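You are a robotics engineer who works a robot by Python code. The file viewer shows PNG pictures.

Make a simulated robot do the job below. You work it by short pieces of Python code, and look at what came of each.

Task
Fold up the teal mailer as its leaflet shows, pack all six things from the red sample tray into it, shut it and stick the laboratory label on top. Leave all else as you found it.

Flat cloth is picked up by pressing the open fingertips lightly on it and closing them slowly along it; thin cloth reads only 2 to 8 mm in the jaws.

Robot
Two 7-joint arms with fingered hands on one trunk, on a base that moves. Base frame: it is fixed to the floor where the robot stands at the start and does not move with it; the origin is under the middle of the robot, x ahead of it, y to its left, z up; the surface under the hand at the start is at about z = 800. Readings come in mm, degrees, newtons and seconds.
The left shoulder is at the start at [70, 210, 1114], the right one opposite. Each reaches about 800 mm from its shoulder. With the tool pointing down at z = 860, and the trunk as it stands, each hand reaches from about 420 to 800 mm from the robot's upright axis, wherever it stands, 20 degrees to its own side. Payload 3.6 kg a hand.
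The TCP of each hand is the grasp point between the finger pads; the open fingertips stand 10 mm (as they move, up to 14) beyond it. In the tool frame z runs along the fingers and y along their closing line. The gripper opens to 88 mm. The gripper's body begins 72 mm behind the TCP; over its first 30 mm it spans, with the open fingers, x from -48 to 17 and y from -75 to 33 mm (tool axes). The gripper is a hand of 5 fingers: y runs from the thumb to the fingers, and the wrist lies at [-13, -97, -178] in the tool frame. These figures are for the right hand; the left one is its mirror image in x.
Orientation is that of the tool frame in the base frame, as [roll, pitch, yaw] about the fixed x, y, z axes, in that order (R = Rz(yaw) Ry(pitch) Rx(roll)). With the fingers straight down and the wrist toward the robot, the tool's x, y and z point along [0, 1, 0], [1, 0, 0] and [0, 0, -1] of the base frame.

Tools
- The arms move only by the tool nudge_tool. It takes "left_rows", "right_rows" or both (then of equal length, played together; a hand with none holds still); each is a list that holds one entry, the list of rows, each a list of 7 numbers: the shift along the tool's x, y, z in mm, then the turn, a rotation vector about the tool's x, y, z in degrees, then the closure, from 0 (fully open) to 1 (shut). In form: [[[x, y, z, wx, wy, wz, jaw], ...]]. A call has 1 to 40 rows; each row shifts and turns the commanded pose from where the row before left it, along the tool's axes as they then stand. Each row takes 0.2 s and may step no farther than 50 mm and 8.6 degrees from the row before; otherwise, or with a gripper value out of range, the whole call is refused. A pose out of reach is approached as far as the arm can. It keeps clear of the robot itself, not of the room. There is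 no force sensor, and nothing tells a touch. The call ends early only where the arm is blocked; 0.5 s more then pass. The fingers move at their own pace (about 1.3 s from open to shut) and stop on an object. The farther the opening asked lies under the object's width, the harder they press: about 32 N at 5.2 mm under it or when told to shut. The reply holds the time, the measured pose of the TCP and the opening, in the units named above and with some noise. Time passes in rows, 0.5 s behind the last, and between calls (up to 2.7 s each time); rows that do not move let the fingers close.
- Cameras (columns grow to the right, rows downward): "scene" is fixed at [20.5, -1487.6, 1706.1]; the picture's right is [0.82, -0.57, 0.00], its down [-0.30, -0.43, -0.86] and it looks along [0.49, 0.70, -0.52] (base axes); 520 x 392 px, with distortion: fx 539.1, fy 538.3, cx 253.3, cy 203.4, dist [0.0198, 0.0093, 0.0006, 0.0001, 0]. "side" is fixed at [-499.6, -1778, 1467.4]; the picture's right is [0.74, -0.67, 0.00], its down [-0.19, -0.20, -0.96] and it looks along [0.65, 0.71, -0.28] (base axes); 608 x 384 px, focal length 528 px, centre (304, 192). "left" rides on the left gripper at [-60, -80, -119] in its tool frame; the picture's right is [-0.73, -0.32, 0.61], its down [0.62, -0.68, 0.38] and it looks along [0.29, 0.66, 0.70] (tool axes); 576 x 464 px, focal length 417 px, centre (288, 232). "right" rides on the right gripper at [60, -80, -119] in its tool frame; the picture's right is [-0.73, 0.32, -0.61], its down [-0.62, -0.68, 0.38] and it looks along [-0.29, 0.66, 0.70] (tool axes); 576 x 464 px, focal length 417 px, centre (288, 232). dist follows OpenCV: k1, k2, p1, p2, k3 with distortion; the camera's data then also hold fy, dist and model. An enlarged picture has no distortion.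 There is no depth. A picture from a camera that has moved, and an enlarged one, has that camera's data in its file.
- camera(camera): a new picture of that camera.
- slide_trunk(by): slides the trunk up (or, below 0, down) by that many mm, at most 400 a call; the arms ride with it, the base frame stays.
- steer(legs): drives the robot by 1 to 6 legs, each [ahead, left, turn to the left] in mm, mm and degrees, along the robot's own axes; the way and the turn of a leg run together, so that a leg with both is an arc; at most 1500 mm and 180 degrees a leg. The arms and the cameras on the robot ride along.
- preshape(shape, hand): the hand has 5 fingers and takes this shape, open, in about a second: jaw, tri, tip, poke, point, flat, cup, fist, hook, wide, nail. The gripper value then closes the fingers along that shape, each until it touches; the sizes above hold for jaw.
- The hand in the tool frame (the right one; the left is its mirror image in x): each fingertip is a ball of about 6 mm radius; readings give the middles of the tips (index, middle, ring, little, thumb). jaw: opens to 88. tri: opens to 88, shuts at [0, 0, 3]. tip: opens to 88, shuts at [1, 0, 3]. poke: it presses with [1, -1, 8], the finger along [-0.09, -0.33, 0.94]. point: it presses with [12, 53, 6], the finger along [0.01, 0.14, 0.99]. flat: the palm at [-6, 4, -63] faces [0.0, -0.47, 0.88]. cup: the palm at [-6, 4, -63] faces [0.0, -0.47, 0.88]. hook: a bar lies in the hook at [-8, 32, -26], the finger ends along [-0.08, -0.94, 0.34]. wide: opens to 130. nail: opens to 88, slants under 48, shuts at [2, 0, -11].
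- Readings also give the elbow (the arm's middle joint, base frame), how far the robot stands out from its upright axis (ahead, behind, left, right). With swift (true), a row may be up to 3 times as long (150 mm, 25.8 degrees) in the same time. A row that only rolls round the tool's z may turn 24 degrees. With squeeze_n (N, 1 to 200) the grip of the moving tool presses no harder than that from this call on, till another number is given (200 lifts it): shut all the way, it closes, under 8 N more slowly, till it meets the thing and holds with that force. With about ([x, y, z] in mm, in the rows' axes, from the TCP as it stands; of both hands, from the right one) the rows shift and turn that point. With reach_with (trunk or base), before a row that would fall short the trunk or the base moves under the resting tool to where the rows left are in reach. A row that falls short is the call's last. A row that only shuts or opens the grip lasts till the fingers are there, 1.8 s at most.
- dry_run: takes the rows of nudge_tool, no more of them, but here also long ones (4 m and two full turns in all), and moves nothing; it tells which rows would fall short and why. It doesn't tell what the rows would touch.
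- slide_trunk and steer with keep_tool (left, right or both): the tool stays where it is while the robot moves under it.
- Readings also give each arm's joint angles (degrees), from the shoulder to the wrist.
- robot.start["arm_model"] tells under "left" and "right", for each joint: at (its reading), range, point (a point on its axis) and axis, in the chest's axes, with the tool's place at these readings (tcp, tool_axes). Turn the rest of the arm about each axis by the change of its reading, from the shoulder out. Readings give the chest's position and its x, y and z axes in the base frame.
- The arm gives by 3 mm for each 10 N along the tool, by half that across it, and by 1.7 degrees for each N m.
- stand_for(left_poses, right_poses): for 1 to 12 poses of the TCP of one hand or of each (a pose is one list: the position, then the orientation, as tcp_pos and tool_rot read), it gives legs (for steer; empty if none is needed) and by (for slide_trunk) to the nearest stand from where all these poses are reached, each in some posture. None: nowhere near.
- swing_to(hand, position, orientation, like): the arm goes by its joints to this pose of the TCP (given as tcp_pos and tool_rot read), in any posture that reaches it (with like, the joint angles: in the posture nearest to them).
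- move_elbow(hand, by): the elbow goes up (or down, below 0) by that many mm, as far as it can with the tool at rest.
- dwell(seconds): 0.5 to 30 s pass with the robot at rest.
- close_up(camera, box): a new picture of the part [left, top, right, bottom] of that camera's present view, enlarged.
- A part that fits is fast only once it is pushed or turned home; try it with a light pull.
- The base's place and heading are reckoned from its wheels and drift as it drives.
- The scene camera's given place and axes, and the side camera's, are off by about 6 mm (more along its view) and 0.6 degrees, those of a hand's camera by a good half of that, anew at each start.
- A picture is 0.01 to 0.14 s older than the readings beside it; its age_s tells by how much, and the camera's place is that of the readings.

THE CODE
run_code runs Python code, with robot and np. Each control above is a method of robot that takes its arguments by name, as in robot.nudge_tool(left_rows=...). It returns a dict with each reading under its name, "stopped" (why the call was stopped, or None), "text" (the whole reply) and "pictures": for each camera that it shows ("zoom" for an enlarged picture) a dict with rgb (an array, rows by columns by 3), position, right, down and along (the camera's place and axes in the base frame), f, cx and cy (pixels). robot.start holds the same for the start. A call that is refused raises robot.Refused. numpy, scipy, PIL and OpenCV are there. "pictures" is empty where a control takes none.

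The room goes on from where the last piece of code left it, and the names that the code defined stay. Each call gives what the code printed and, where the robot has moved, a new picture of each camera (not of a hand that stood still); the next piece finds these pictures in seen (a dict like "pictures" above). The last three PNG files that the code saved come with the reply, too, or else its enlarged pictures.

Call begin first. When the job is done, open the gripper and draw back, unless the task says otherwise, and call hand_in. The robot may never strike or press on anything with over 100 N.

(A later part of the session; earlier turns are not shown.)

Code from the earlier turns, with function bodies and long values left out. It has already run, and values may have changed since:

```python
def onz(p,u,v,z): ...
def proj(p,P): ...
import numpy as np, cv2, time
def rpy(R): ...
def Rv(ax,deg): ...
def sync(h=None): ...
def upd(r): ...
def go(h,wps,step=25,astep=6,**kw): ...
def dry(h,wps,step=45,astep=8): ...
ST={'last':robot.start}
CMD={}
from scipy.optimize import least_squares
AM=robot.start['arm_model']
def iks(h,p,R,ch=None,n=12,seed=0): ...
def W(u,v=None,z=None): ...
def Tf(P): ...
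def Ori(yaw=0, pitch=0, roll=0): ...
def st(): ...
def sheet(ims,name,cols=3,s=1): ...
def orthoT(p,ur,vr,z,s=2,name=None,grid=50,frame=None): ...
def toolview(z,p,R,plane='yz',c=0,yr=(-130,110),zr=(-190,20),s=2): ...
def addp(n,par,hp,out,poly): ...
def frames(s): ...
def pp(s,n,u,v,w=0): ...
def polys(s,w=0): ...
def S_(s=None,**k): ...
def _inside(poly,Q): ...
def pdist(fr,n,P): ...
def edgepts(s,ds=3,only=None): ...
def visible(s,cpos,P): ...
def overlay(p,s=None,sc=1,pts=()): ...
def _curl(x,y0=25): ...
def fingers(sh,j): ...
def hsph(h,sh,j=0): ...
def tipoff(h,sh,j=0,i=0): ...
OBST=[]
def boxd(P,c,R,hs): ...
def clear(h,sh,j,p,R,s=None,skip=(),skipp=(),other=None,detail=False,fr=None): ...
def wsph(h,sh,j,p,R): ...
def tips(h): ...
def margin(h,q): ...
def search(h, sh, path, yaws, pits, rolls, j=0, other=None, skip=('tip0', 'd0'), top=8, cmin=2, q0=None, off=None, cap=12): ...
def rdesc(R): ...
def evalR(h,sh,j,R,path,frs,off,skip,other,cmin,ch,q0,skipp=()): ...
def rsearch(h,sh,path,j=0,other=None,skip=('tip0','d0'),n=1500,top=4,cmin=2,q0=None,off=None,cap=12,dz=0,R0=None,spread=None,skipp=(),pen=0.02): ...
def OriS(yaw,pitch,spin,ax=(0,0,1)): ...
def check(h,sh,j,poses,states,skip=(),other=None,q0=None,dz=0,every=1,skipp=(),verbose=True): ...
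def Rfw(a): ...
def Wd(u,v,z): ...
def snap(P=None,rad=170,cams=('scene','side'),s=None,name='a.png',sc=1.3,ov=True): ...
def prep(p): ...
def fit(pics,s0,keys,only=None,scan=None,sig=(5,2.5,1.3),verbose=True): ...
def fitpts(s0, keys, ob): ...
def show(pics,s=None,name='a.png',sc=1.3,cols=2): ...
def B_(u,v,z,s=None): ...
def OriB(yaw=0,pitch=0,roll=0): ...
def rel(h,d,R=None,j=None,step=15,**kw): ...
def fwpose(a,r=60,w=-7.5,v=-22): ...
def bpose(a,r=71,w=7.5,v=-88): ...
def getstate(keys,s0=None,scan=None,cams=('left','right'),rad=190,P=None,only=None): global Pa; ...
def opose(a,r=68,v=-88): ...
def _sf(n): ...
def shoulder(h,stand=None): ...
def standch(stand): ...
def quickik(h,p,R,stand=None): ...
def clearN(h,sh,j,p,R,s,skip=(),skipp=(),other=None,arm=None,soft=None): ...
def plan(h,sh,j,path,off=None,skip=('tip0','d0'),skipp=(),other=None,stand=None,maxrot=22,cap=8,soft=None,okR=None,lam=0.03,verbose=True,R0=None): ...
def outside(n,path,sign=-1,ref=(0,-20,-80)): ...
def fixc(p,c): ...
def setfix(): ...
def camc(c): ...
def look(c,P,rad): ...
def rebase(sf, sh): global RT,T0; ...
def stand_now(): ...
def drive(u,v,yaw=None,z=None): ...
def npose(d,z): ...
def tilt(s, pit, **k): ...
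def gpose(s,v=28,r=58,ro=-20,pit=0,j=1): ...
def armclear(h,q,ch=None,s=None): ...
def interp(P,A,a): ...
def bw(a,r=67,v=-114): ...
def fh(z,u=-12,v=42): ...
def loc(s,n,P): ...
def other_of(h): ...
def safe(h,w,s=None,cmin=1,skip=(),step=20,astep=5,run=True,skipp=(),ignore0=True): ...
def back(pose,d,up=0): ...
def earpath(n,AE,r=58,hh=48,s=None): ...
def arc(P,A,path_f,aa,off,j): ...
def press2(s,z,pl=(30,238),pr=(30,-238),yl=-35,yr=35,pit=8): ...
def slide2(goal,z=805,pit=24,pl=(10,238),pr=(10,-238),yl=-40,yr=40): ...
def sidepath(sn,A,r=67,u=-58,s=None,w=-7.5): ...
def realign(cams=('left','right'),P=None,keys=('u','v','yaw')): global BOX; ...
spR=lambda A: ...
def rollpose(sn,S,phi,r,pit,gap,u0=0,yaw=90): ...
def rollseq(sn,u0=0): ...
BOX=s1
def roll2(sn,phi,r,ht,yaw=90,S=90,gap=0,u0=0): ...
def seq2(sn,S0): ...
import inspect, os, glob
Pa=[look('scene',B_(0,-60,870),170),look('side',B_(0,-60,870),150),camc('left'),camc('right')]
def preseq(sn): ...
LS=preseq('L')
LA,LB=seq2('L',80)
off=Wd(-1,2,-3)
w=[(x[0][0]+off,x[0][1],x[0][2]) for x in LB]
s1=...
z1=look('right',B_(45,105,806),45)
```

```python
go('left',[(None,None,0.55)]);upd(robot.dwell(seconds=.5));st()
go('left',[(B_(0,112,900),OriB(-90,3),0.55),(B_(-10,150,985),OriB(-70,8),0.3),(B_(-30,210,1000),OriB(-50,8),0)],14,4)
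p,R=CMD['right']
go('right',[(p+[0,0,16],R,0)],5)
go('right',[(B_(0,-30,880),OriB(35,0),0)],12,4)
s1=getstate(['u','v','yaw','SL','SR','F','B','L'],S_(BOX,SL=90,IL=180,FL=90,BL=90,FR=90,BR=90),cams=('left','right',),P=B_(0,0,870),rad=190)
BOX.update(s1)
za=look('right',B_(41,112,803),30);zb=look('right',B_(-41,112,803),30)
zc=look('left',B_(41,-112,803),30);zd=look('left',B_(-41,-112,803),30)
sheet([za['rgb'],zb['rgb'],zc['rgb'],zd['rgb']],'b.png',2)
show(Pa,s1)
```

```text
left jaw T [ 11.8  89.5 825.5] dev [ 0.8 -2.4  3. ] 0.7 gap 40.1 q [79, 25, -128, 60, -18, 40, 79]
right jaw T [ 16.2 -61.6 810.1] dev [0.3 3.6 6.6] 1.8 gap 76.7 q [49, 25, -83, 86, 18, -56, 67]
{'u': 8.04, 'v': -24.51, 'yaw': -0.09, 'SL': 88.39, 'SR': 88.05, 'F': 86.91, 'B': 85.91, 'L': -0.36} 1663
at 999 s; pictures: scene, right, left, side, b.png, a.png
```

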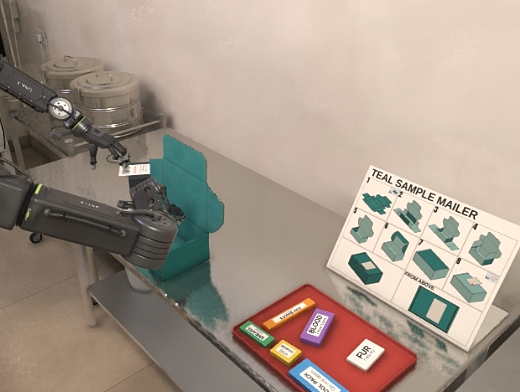

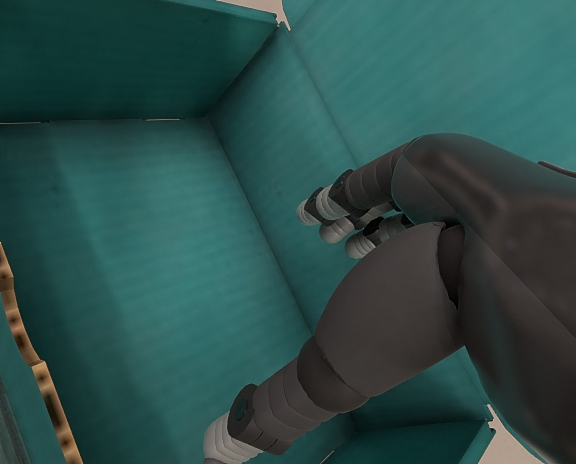

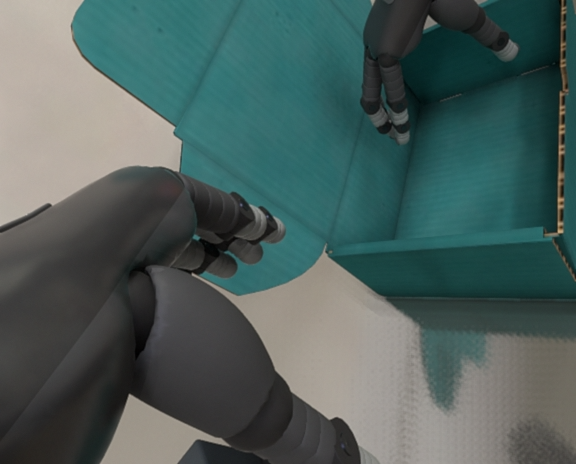

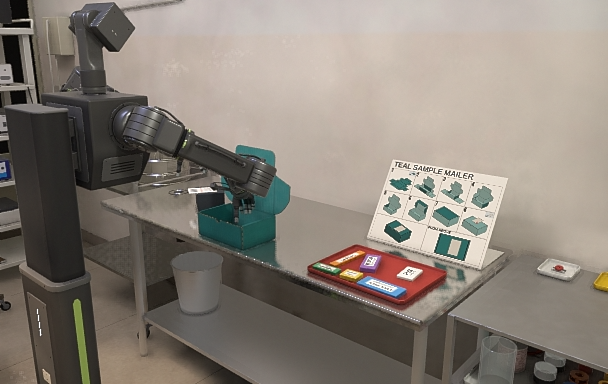

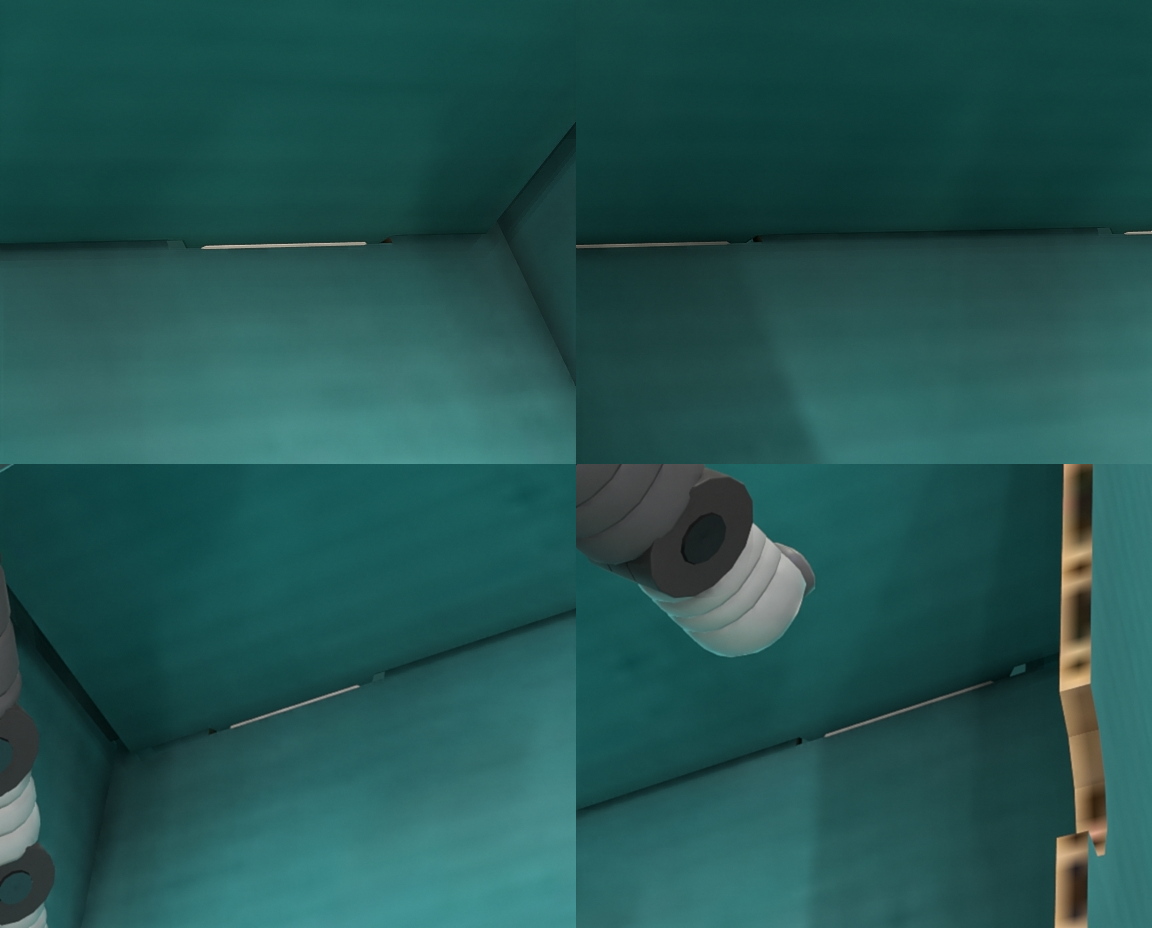

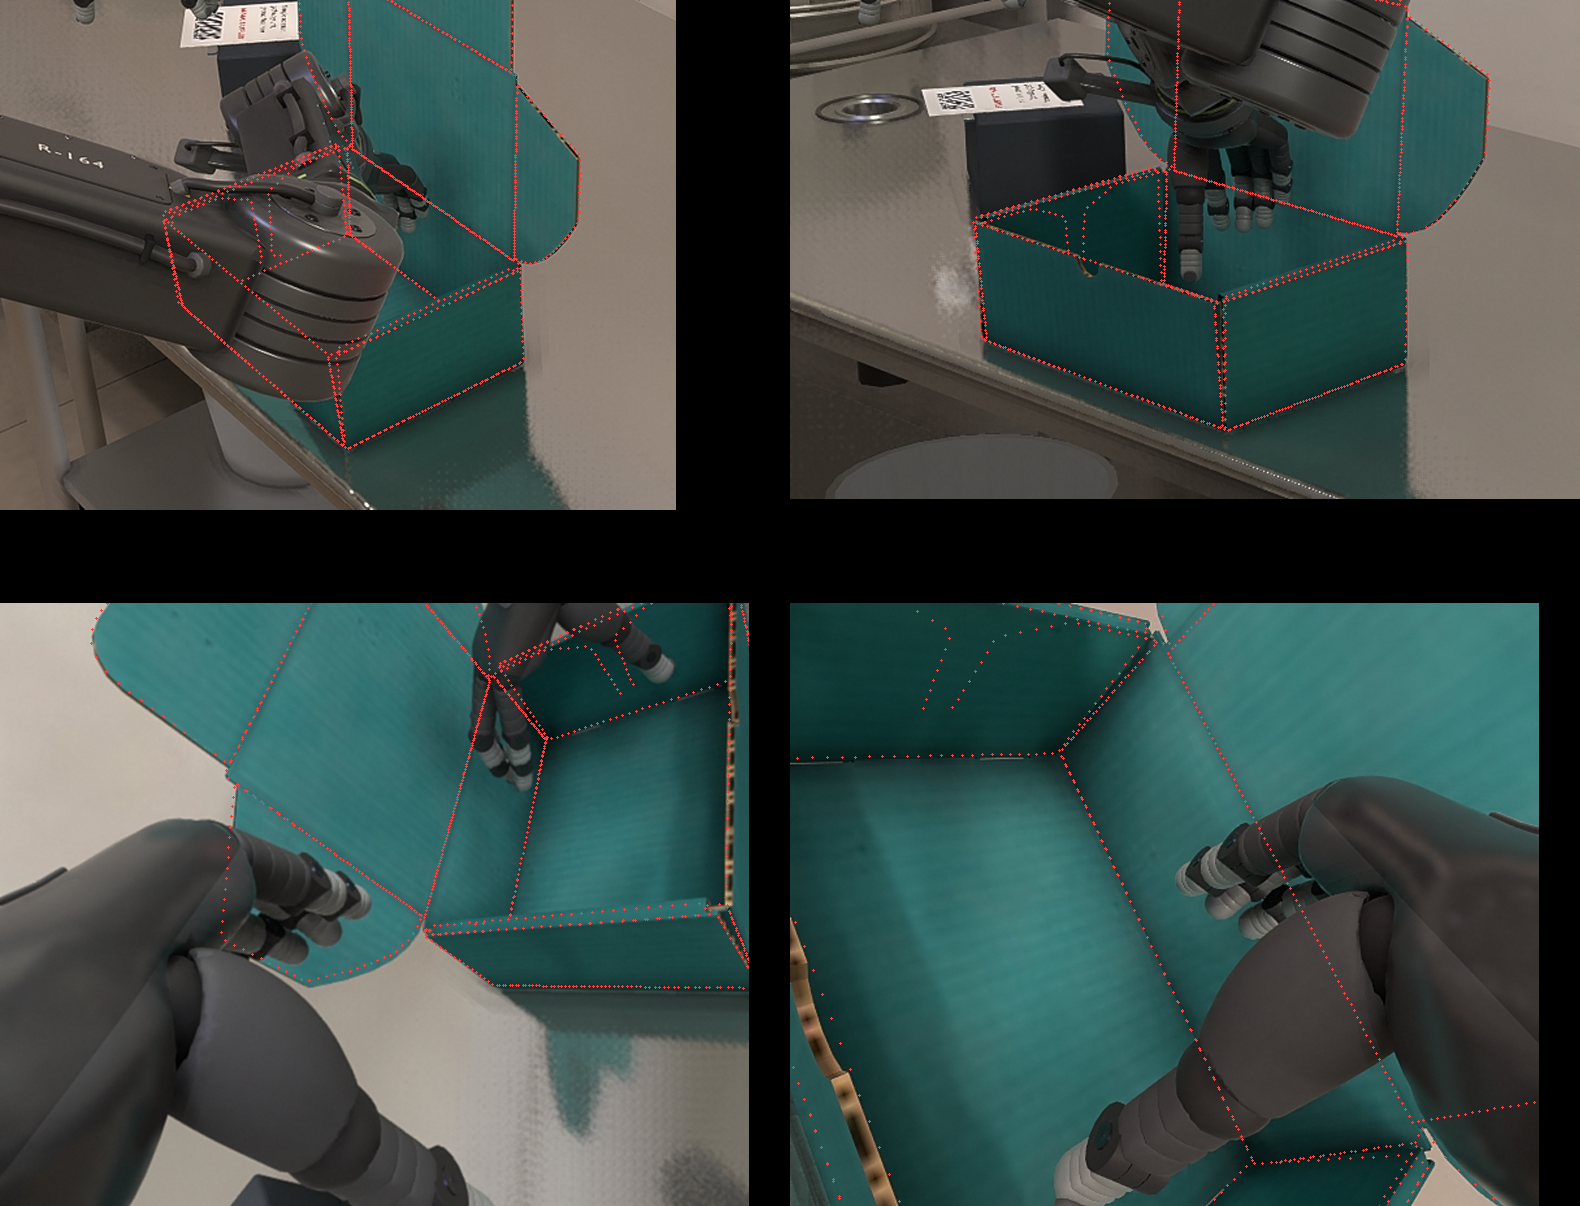

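```python
safe('right',[(B_(-5,-40,960),OriB(30,0),0),(B_(-60,-120,1020),OriB(15,0),0)])
za=look('scene',W(75,-580,815),150);zb=look('side',W(75,-580,815),120)
zl=look('scene',W(390,-590,930),170)
sheet([za['rgb'],zb['rgb']],'a.png',1,2.2)
sheet([zl['rgb']],'b.png',1,2.5)
print(OBST)
```

```text
safe right (16.5, 'L', 'tip3') 0/26 arm (130, 'K') 
[('disp', array([644.54,  71.25, 840.  ]), array([[ 0.89,  0.45,  0.  ],
       [-0.45,  0.89,  0.  ],
       [ 0.  ,  0.  ,  1.  ]]), array([55, 55, 42])), ('tray', array([ 646.81, -841.92,  812.  ]), array([[ 0.99, -0.11,  0.  ],
       [ 0.11,  0.99,  0.  ],
       [ 0.  ,  0.  ,  1.  ]]), array([135, 185,  18])), ('leaflet', array([ 971.52, -821.5 ,  935.  ]), array([[ 0.85, -0.11,  0.51],
       [ 0.09,  0.99,  0.06],
       [-0.52,  0.  ,  0.86]]), array([ 12, 225, 162]))]
at 1002 s; pictures: scene, right, side, a.png, b.png
```

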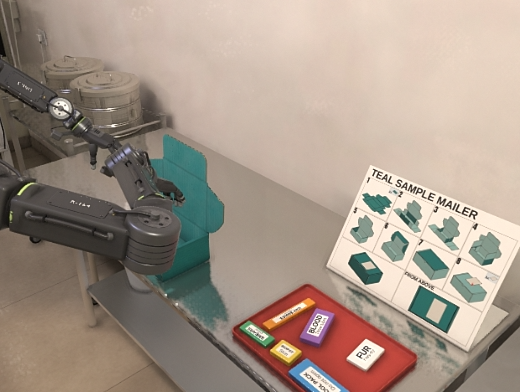

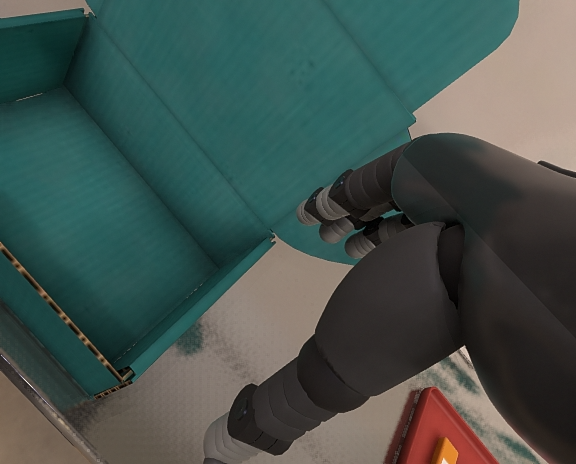

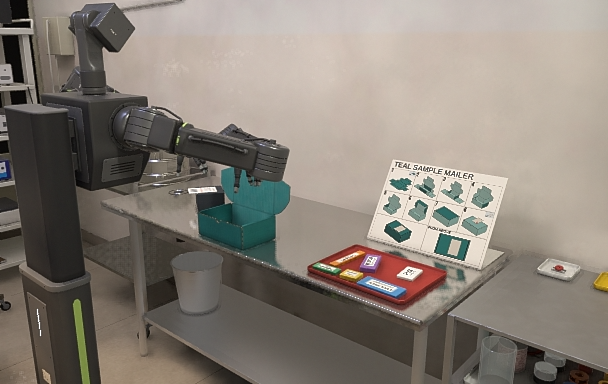

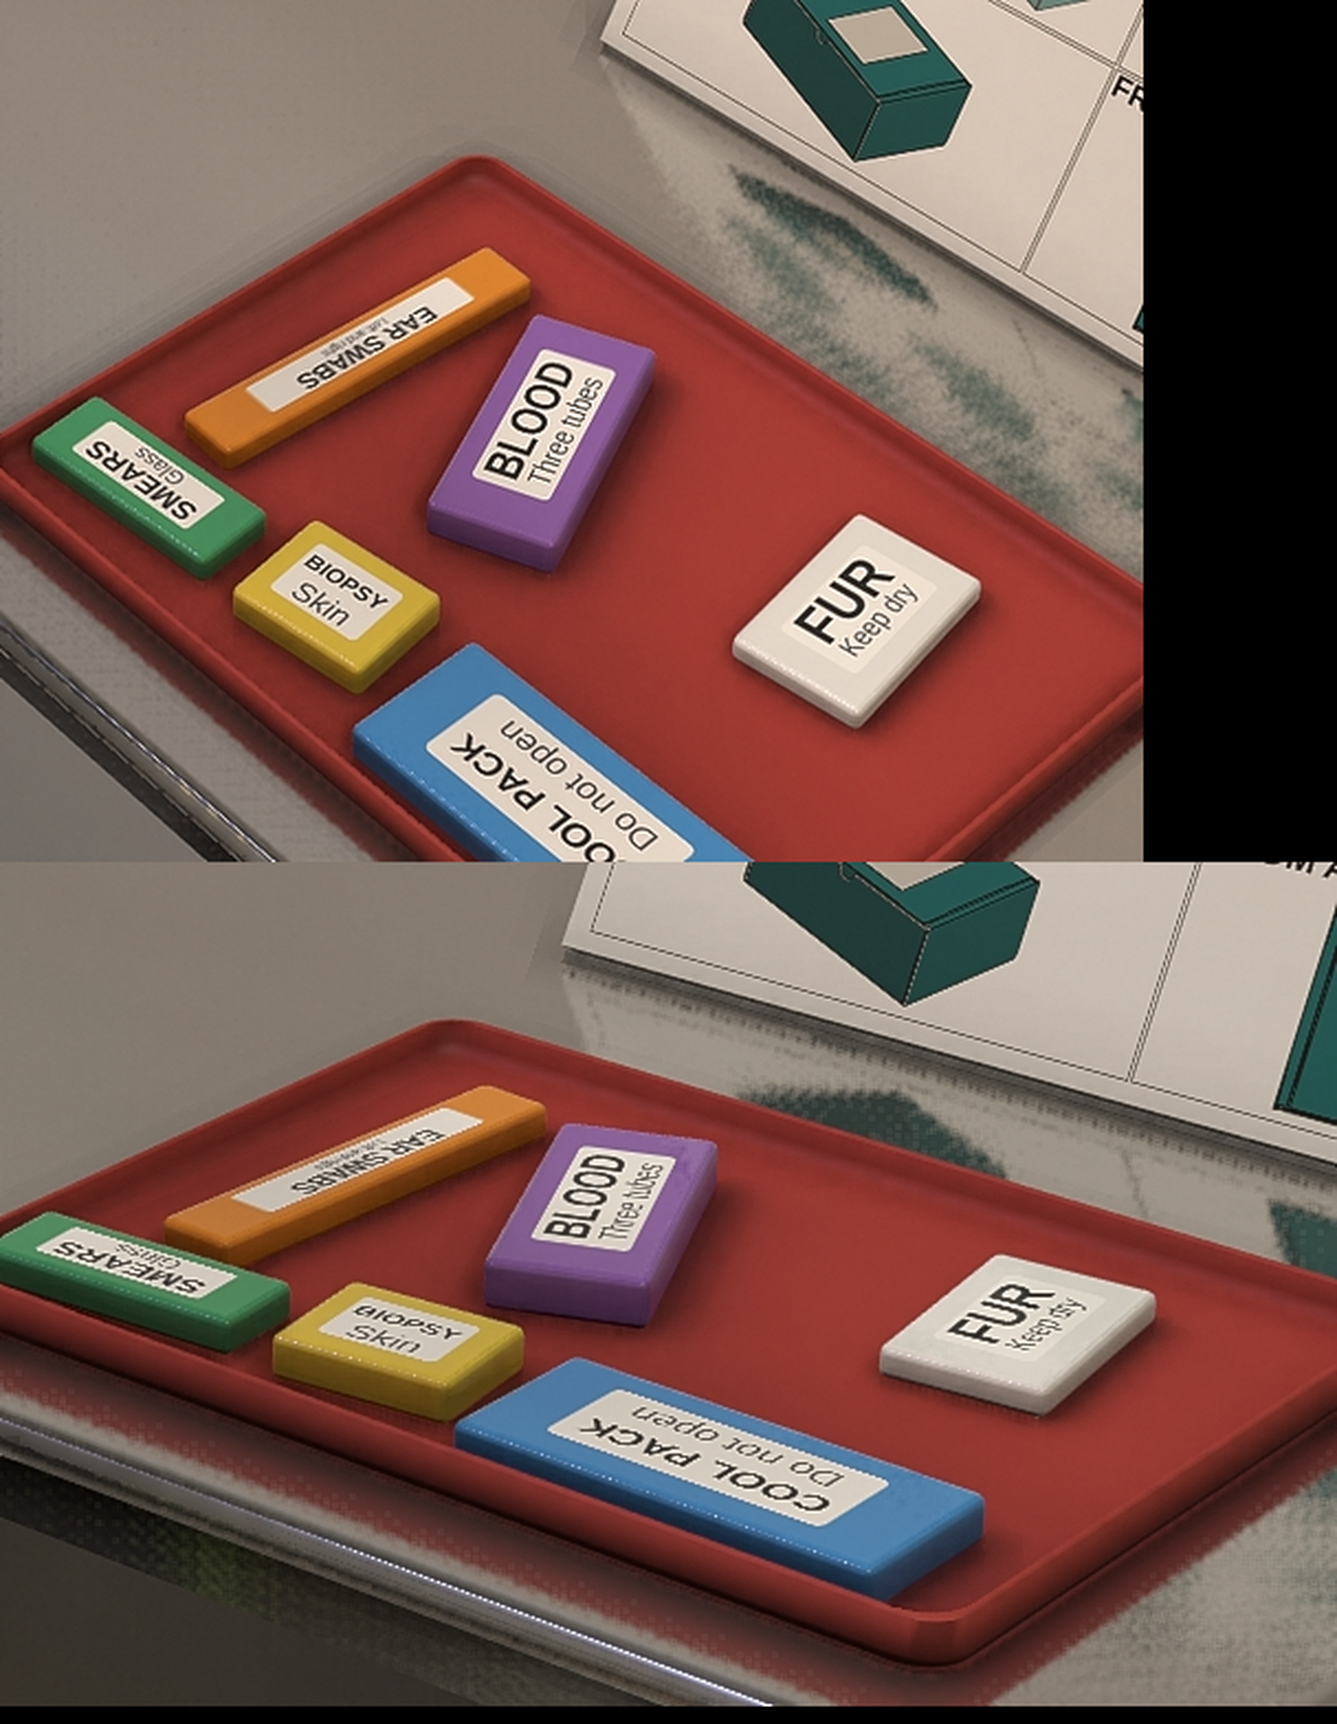

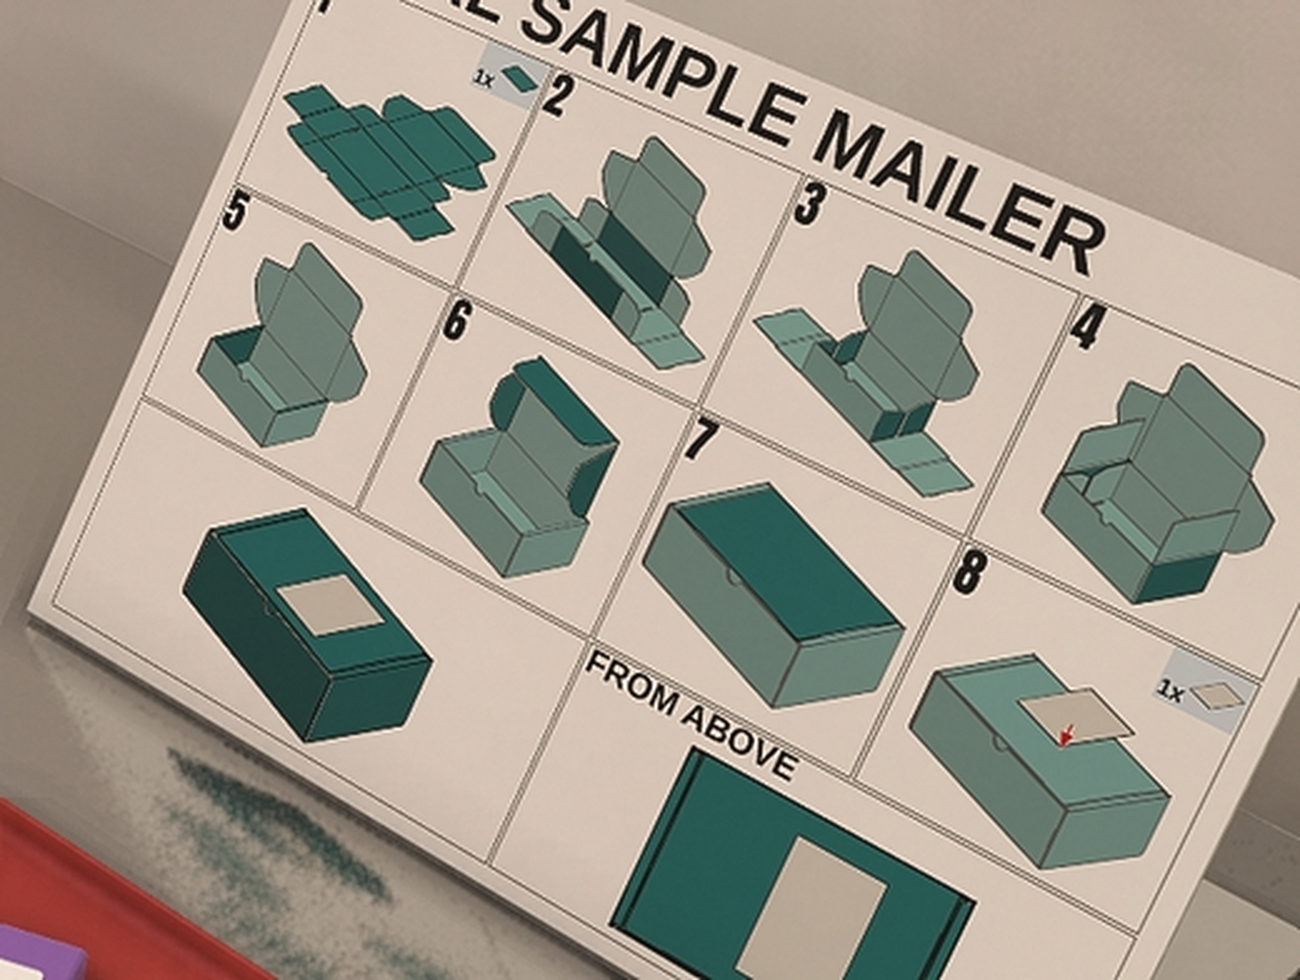

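```python
obs={
'orange':([(185,413),(487,247),(531,280),(229,453)],[(165,1220),(487,1085),(547,1105),(225,1245)],[(3,229,468),(2,531,297)],[]),
'purple':([(537,315),(656,349),(553,541),(428,503)],[(563,1123),(717,1141),(652,1281),(485,1265)],[(2,550,572),(3,428,535)],[(2,650,1326),(3,485,1308)]),
'green':([(95,397),(266,513),(204,557),(33,438)],[(48,1212),(290,1288),(231,1316),(-5,1238)],[(2,204,580)],[(2,231,1351)]),
'yellow':([(317,520),(440,596),(360,670),(234,590)],[(352,1283),(525,1325),(447,1384),(273,1337)],[(2,360,694)],[(2,447,1421),(3,273,1374)]),
'white':([(860,514),(981,582),(858,711),(733,642)],[(999,1254),(1157,1291),(1046,1388),(880,1352)],[(2,858,729)],[(2,1046,1414),(3,880,1376)]),
'blue':([(472,643),None,None,(353,722)],[(573,1358),(985,1494),(880,1571),(456,1419)],[(3,353,755)],[(1,985,1540)])}
def cub(x):
    u,v,a,L,Wd_,z0,h=x;c,s_=np.cos(np.radians(a)),np.sin(np.radians(a));e1=np.array([c,s_]);e2=np.array([s_,-c])
    q=[np.array([u,v])+i*L/2*e1+k*Wd_/2*e2 for i,k in ((-1,-1),(1,-1),(1,1),(-1,1))]
    return np.array([W(p[0],p[1],z0+h) for p in q]+[W(p[0],p[1],z0) for p in q])
IT={}
for n,(A,Bs,Ab,Bb) in obs.items():
    ob=[(za,i,p[0]/2.2,p[1]/2.2) for i,p in enumerate(A) if p]+[(zb,i,p[0]/2.2,(p[1]-862)/2.2) for i,p in enumerate(Bs)]+[(za,4+i,a/2.2,b/2.2) for i,a,b in Ab]+[(zb,4+i,a/2.2,(b-862)/2.2) for i,a,b in Bb]
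    c=np.array([Tf(onz(zb,p[0]/2.2,(p[1]-862)/2.2,820)) for p in Bs]);e=c[1]-c[0]
    x0=[c[:,0].mean(),c[:,1].mean(),np.degrees(np.arctan2(e[1],e[0])),np.linalg.norm(e),np.linalg.norm(c[2]-c[1]),803,16]
    o=least_squares(lambda x:np.concatenate([proj(p,cub(x)[i])-[a,b] for p,i,a,b in ob]),x0)
    IT[n]=o.x;print(n,np.round(o.x,1),np.abs(o.fun).max().round(1))
ia=orthoT(za,(-90,240),(-800,-370),820,2.0,None,50) if False else None
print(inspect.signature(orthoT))
```

```text
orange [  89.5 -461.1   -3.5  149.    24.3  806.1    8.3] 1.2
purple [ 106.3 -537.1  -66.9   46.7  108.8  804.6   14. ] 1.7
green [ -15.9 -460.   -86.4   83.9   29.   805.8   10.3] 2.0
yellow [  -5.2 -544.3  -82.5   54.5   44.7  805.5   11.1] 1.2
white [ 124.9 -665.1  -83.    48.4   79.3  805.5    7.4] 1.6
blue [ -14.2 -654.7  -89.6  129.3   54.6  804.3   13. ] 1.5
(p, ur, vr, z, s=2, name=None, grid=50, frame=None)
at 1002 s; pictures: none, as the robot has not moved
```

```python
GY={'blue':0.4,'green':3.6,'yellow':7.5,'white':-83,'purple':-67,'orange':-93.5}
def poses_for(pit=0):
    P=[(W(IT[n][0],IT[n][1],z),Ori(GY[n],pit)) for n in IT for z in (810,960)]
    P+=[(B_(u,v,z),OriB(0,pit)) for u,v,z in ((18,0,812),(-30,0,810),(18,40,850),(18,-40,850),(0,0,960))]
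    return P
res=[]
for pit in (0,8):
  P=poses_for(pit);pp_=np.array([x[0] for x in P]);RR=np.array([x[1] for x in P])
  for u in (-470,-430,-390,-350):
    for v in (-250,-200,-150,-100,-50,0):
        for yaw in (-30,-15,0):
            for z in (1180,1220,1260,1300):
                m=quickik('right',pp_,RR,(u,v,z,yaw))[0];res.append((m.min(),pit,u,v,yaw,z,int(m.argmin())))
res.sort(reverse=True)
for r in res[:14]: print(np.round(r,1))
print(stand_now())
```

```text
[  -4.7    0.  -390.     0.     0.  1220.     8. ]
[  -5.5    8.  -350.     0.     0.  1300.     8. ]
[  -5.8    0.  -350.   -50.     0.  1300.    16. ]
[  -6.2    0.  -390.  -100.     0.  1300.     1. ]
[  -6.7    0.  -390.   -50.     0.  1260.    16. ]
[  -7.    0. -350. -100.    0. 1300.    1.]
[  -7.1    0.  -350.     0.   -15.  1220.     8. ]
[  -7.4    8.  -350.     0.     0.  1260.     1. ]
[  -7.9    8.  -390.     0.     0.  1260.     8. ]
[  -8.    0. -390.  -50.    0. 1300.    8.]
[  -8.1    0.  -430.   -50.     0.  1220.     1. ]
[  -8.4    0.  -350.     0.     0.  1300.     8. ]
[  -8.4    0.  -390.     0.     0.  1180.     1. ]
[  -8.6    0.  -430.  -100.     0.  1260.     1. ]
[-519.9  -22.1 1259.6    0.5]
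at 1002 s; pictures: none, as the robot has not moved
```

```python
print(ST['last']['text'][:1800])
print(AM['right']['range'])
res=[]
ZS=(1100,1140,1180,1220,1260,1300,1340)
for pit in (0,10):
  P=poses_for(pit);pp_=np.array([x[0] for x in P]);RR=np.array([x[1] for x in P])
  for u in (-550,-510,-470,-430,-390,-350):
    for v in (-300,-250,-200,-150,-100,-50,0):
        for yaw in (-30,-15,0,15):
            M=np.array([quickik('right',pp_,RR,(u,v,z,yaw))[0] for z in ZS]);m=M.max(0);res.append((m.min(),pit,u,v,yaw,int(m.argmin()),[ZS[i] for i in M.argmax(0)]))
res.sort(reverse=True)
for r in res[:14]: print(np.round(r[:6],1),r[6])
```

```text
t: 1002.1
left_tcp_pos: [471.4, -85.8, 1001.6]
left_tool_rot: [171.7, -0.1, 45.4]
left_finger_gap: 87.6
left_shape: jaw
left_fingertips: [[-4.8, 50.6, 2.5], [9.7, 50.4, 2.7], [23.3, 50.9, 0.2], [36.2, 47.5, -16.0], [0.7, -50.4, 0.9]]
left_joint angles: [120.0, 55.2, -147.9, 109.4, -52.3, 10.8, 143.9]
left_elbow: [180.9, 124.5, 1331.6]
right_tcp_pos: [470.1, -424.5, 1017.3]
right_tool_rot: [179.1, -1.1, 111.6]
right_finger_gap: 82.3
right_shape: jaw
right_fingertips: [[5.1, 48.4, 3.2], [-9.3, 50.1, 2.4], [-22.9, 50.2, 0.9], [-35.6, 47.7, -15.8], [0.1, -49.8, 1.3]]
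right_joint angles: [66.9, 53.4, -77.5, 128.7, 42.9, -73.5, 62.7]
right_elbow: [300.4, -755.3, 1184.7]
right joints allow a turn about the tool's z of: [130.0, -160.0]
trunk travel left (down, up): [-795.0, 145.0]
robot x, y, heading: [-8.2, -352.8, 6.8]
stands out: [573.0, 267.0, 532.0, 506.0]
chest position: [-5.2, -352.0, 1259.6]
chest axes: [[0.9932, 0.1168, -0.0027], [-0.1168, 0.9932, -0.0003], [0.0026, 0.0006, 1.0]]
[[-66.0, 170.0], [-23.0, 147.0], [-147.0, 147.0], [2.0, 144.0], [-164.0, 164.0], [-81.0, 81.0], [-172.0, 172.0]]
[   6.9    0.  -470.   -50.    15.    16. ] [1300, 1340, 1180, 1340, 1220, 1340, 1100, 1220, 1100, 1180, 1100, 1180, 1340, 1340, 1340, 1340, 1340]
[   6.   10. -350.    0.   15.    1.] [1340, 1340, 1300, 1340, 1220, 1340, 1140, 1300, 1100, 1260, 1100, 1180, 1340, 1340, 1340, 1340, 1340]
[   5.5   10.  -390.     0.    15.     1. ] [1340, 1340, 1260, 1340, 1220, 1340, 1140, 1260, 1100, 1220, 1100, 1140, 1340, 1340, 1340, 1340, 1340]
[   5.5   10.  -430.     0.    15.     1. ] [1300, 1340, 1220, 1340, 1180, 1340, 1100, 1260, 1100, 1180, 1100, 1140, 1340, 1340, 1340, 1340, 1340]
[   4.4    0.  -510.  -100.    15.     1. ] [1260, 1340, 1180, 1340, 1220, 1340, 1100, 1260, 1100, 1180, 1100, 1180, 1300, 1340, 1340, 1340, 1340]
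[   3.9    0.  -470.  -100.    15.     1. ] [1300, 1340, 1260, 1340, 1260, 1340, 1140, 1300, 1100, 1260, 1100, 1220, 1340, 1340, 1340, 1340, 1340]
[   3.8    0.  -430.     0.    15.    16. ] [1300, 1340, 1180, 1340, 1180, 1340, 1100, 1220, 1100, 1140, 1100, 1140, 1340, 1340, 1340, 1340, 1340]
[   3.6    0.  -350.     0.     0.    16. ] [1340, 1340, 1260, 1340, 1260, 1340, 1140, 1260, 1100, 1220, 1100, 1180, 1340, 1340, 1340, 1340, 1340]
[   3.    0. -390.    0.    0.   16.] [1300, 1340, 1220, 1340, 1220, 1340, 1100, 1260, 1100, 1180, 1100, 1180, 1340, 1340, 1340, 1340, 1100]
[   2.8    0.  -350.     0.   -15.     1. ] [1300, 1340, 1220, 1340, 1220, 1340, 1100, 1260, 1100, 1140, 1100, 1180, 1340, 1340, 1340, 1340, 1340]
[   2.8    0.  -430.   -50.     0.     1. ] [1300, 1340, 1220, 1340, 1220, 1340, 1100, 1260, 1100, 1180, 1100, 1180, 1340, 1340, 1340, 1340, 1340]
[   1.9    0.  -390.   -50.     0.     1. ] [1340, 1340, 1260, 1340, 1260, 1340, 1140, 1300, 1100, 1260, 1100, 1220, 1340, 1340, 1340, 1340, 1340]
[   1.7   10.  -470.     0.    15.     8. ] [1260, 1340, 1180, 1340, 1180, 1300, 1100, 1180, 1100, 1100, 1100, 1100, 1340, 1340, 1340, 1340, 1340]
[   1.5    0.  -350.   -50.     0.     1. ] [1340, 1340, 1300, 1340, 1300, 1340, 1180, 1340, 1180, 1300, 1100, 1220, 1340, 1340, 1340, 1340, 1340]
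at 1002 s; pictures: none, as the robot has not moved
```

```python
P=poses_for(0)
def pl(P): return [[float(x) for x in list(p)+list(rpy(R))] for p,R in P]
sel=[P[i] for i in (0,2,4,6,8,10,12,13,14,15,16)]
r=robot.stand_for(right_poses=pl(sel));print(r['text'])
names=[n+str(z) for n in IT for z in (810,960)]+['b0','bf','bl','br','bup']
for stand in [(-430,-90,1260,0),(-430,-90,1330,0),(-430,-150,1300,0),(-400,-60,1300,0)]:
    ch=standch(stand);out=[]
    for (p,R),n in zip(P,names):
        o=iks('right',p,R,ch,n=6);out.append(n+':'+(str(round(o[0][0])) if o else 'X'))
    print(stand,' '.join(out))
```

```text
legs: [[150.0, -150.0, 0.0]]
by: -100.0
(-430, -90, 1260, 0) orange810:6 orange960:2 purple810:21 purple960:10 green810:39 green960:20 yellow810:52 yellow960:35 white810:9 white960:16 blue810:29 blue960:50 b0:13 bf:5 bl:12 br:9 bup:11
(-430, -90, 1330, 0) orange810:13 orange960:4 purple810:26 purple960:17 green810:53 green960:27 yellow810:57 yellow960:42 white810:X white960:24 blue810:51 blue960:52 b0:19 bf:8 bl:12 br:17 bup:8
(-430, -150, 1300, 0) orange810:7 orange960:2 purple810:18 purple960:12 green810:41 green960:17 yellow810:52 yellow960:30 white810:22 white960:16 blue810:52 blue960:44 b0:12 bf:10 bl:9 br:12 bup:3
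(-400, -60, 1300, 0) orange810:11 orange960:4 purple810:27 purple960:13 green810:46 green960:23 yellow810:57 yellow960:39 white810:X white960:20 blue810:42 blue960:44 b0:7 bf:5 bl:11 br:5 bup:3
at 1002 s; pictures: scene, side
```

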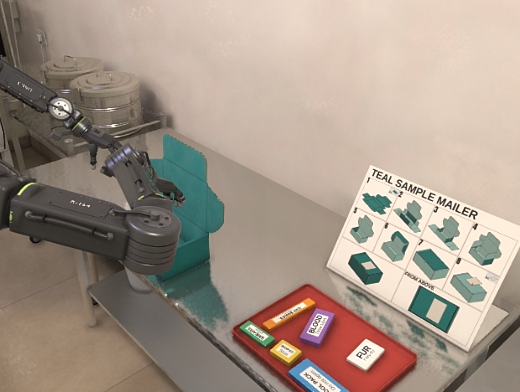

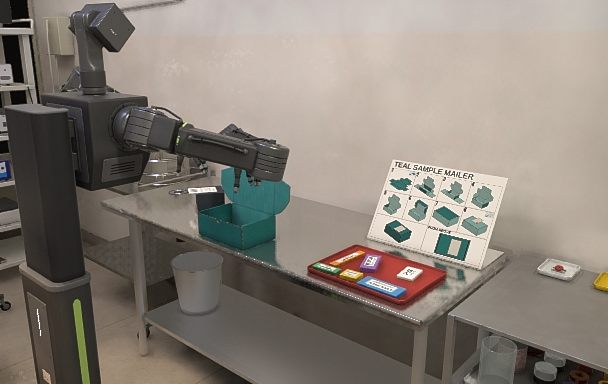

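```python
safe('right',[(W(-70,-250,1020),Ori(0,10),0),(W(-90,-420,980),Ori(-10,10),0)])
safe('left',[(B_(-50,230,1000),OriB(-55,10),0)])
s=stand_now();d=Rv([0,0,1],-s[3])@np.array([-450-s[0],-130-s[1],0]);print(d)
upd(robot.slide_trunk(by=35,keep_tool='left'))
r=upd(robot.steer(legs=[[float(d[0]),float(d[1]),0]],keep_tool='left'));upd(robot.dwell(seconds=.5));sync();print(stand_now());st()
```

```text
safe right (92.6, 'DR', 'd2') 0/36 arm (239, 'K') 
safe left (68.1, 'DL', 'tip3') 0/4 arm (247, 'DL') 
[  70.95 -109.72    0.  ]
[-451.8 -129.7 1293.3    0.5]
left jaw T [ -41.8  205.8 1001.7] dev [0. 0. 0.] 0.0 gap 87.6 q [104, 90, -129, 111, -53, 33, 114]
right jaw T [ -22.6 -525.7 1008.3] dev [0. 0. 0.] 0.0 gap 82.3 q [53, 96, -82, 127, 22, -39, 80]
at 1012 s; pictures: scene, right, left, side
```

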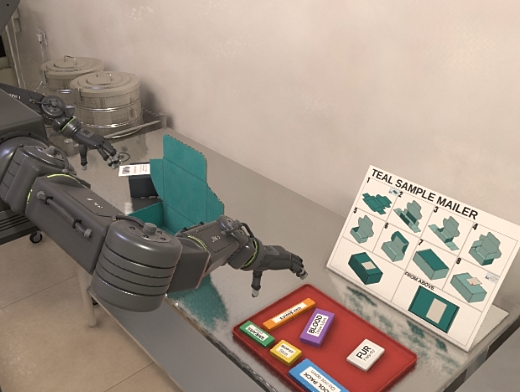

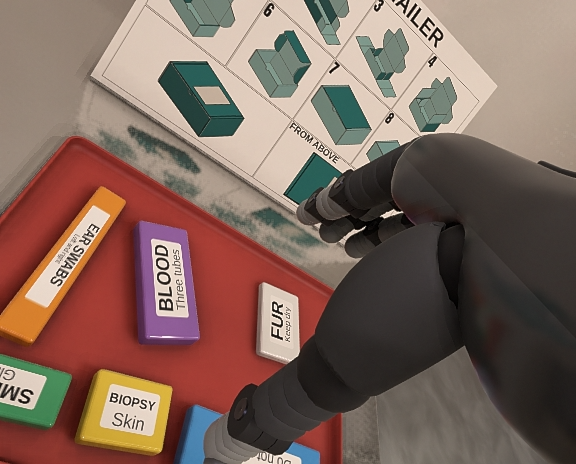

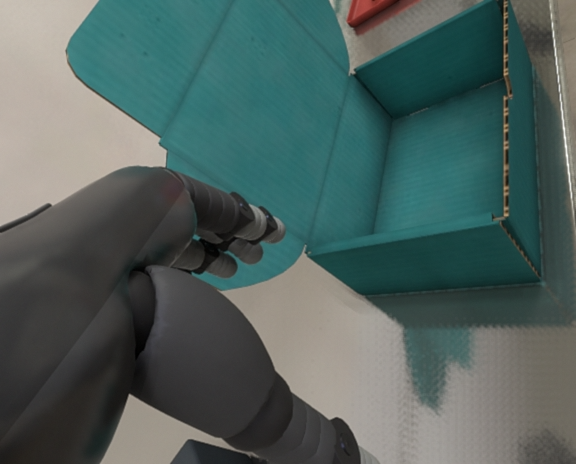

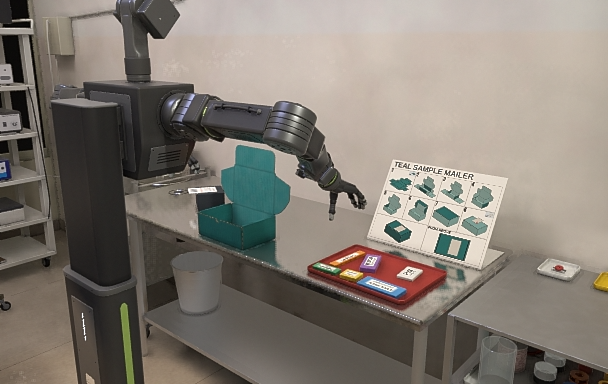

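```python
realign(cams=('left',))
print({k:BOX[k] for k in ('u','v','yaw')})
TP=[camc('right')]
for p,R in [(W(-10,-640,960),Ori(0,0)),(W(40,-700,950),Ori(-25,0)),(W(-10,-540,930),Ori(0,0))]:
    print(dry('right',[(p,R,0)]).split('\n')[0]);go('right',[(p,R,0)]);upd(robot.dwell(seconds=.5));TP.append(camc('right'))
def drawit(p,IT,sc=1.3):
    im=cv2.resize(p['rgb'],None,fx=sc,fy=sc,interpolation=cv2.INTER_CUBIC).copy()
    for n,x in IT.items():
        C=cub(x)
        if ((C-p['position'])@p['along']).min()<20: continue
        q=(np.array([proj(p,c) for c in C])+.5)*sc-.5
        for a,b in [(0,1),(1,2),(2,3),(3,0),(4,5),(5,6),(6,7),(7,4),(0,4),(1,5),(2,6),(3,7)]:
            cv2.line(im,tuple(int(round(v)) for v in q[a]),tuple(int(round(v)) for v in q[b]),(0,255,255) if max(a,b)<4 else (0,0,0),1,cv2.LINE_AA)
    return im
sheet([drawit(p,IT) for p in TP],'a.png',2);st()
```

```text
{'u': 6.28, 'v': -26.18, 'yaw': -0.23} 1187
{'u': 5.87, 'v': -22.27, 'yaw': -0.12} 752
drift -0.4 3.9 0.11
{'u': 6.28, 'v': -26.18, 'yaw': -0.23}
every row is in reach
every row is in reach
every row is in reach
left jaw T [ -40.9  201.8 1002.6] dev [ 0.1 -0.1  0.9] 0.0 gap 87.6 q [104, 90, -129, 111, -53, 33, 114]
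right jaw T [  -9.5 -540.1  930.2] dev [ 0.5 -0.1  0.2] 0.2 gap 82.3 q [40, 86, -73, 110, 41, -31, 52]
at 1019 s; pictures: scene, right, side, a.png
```

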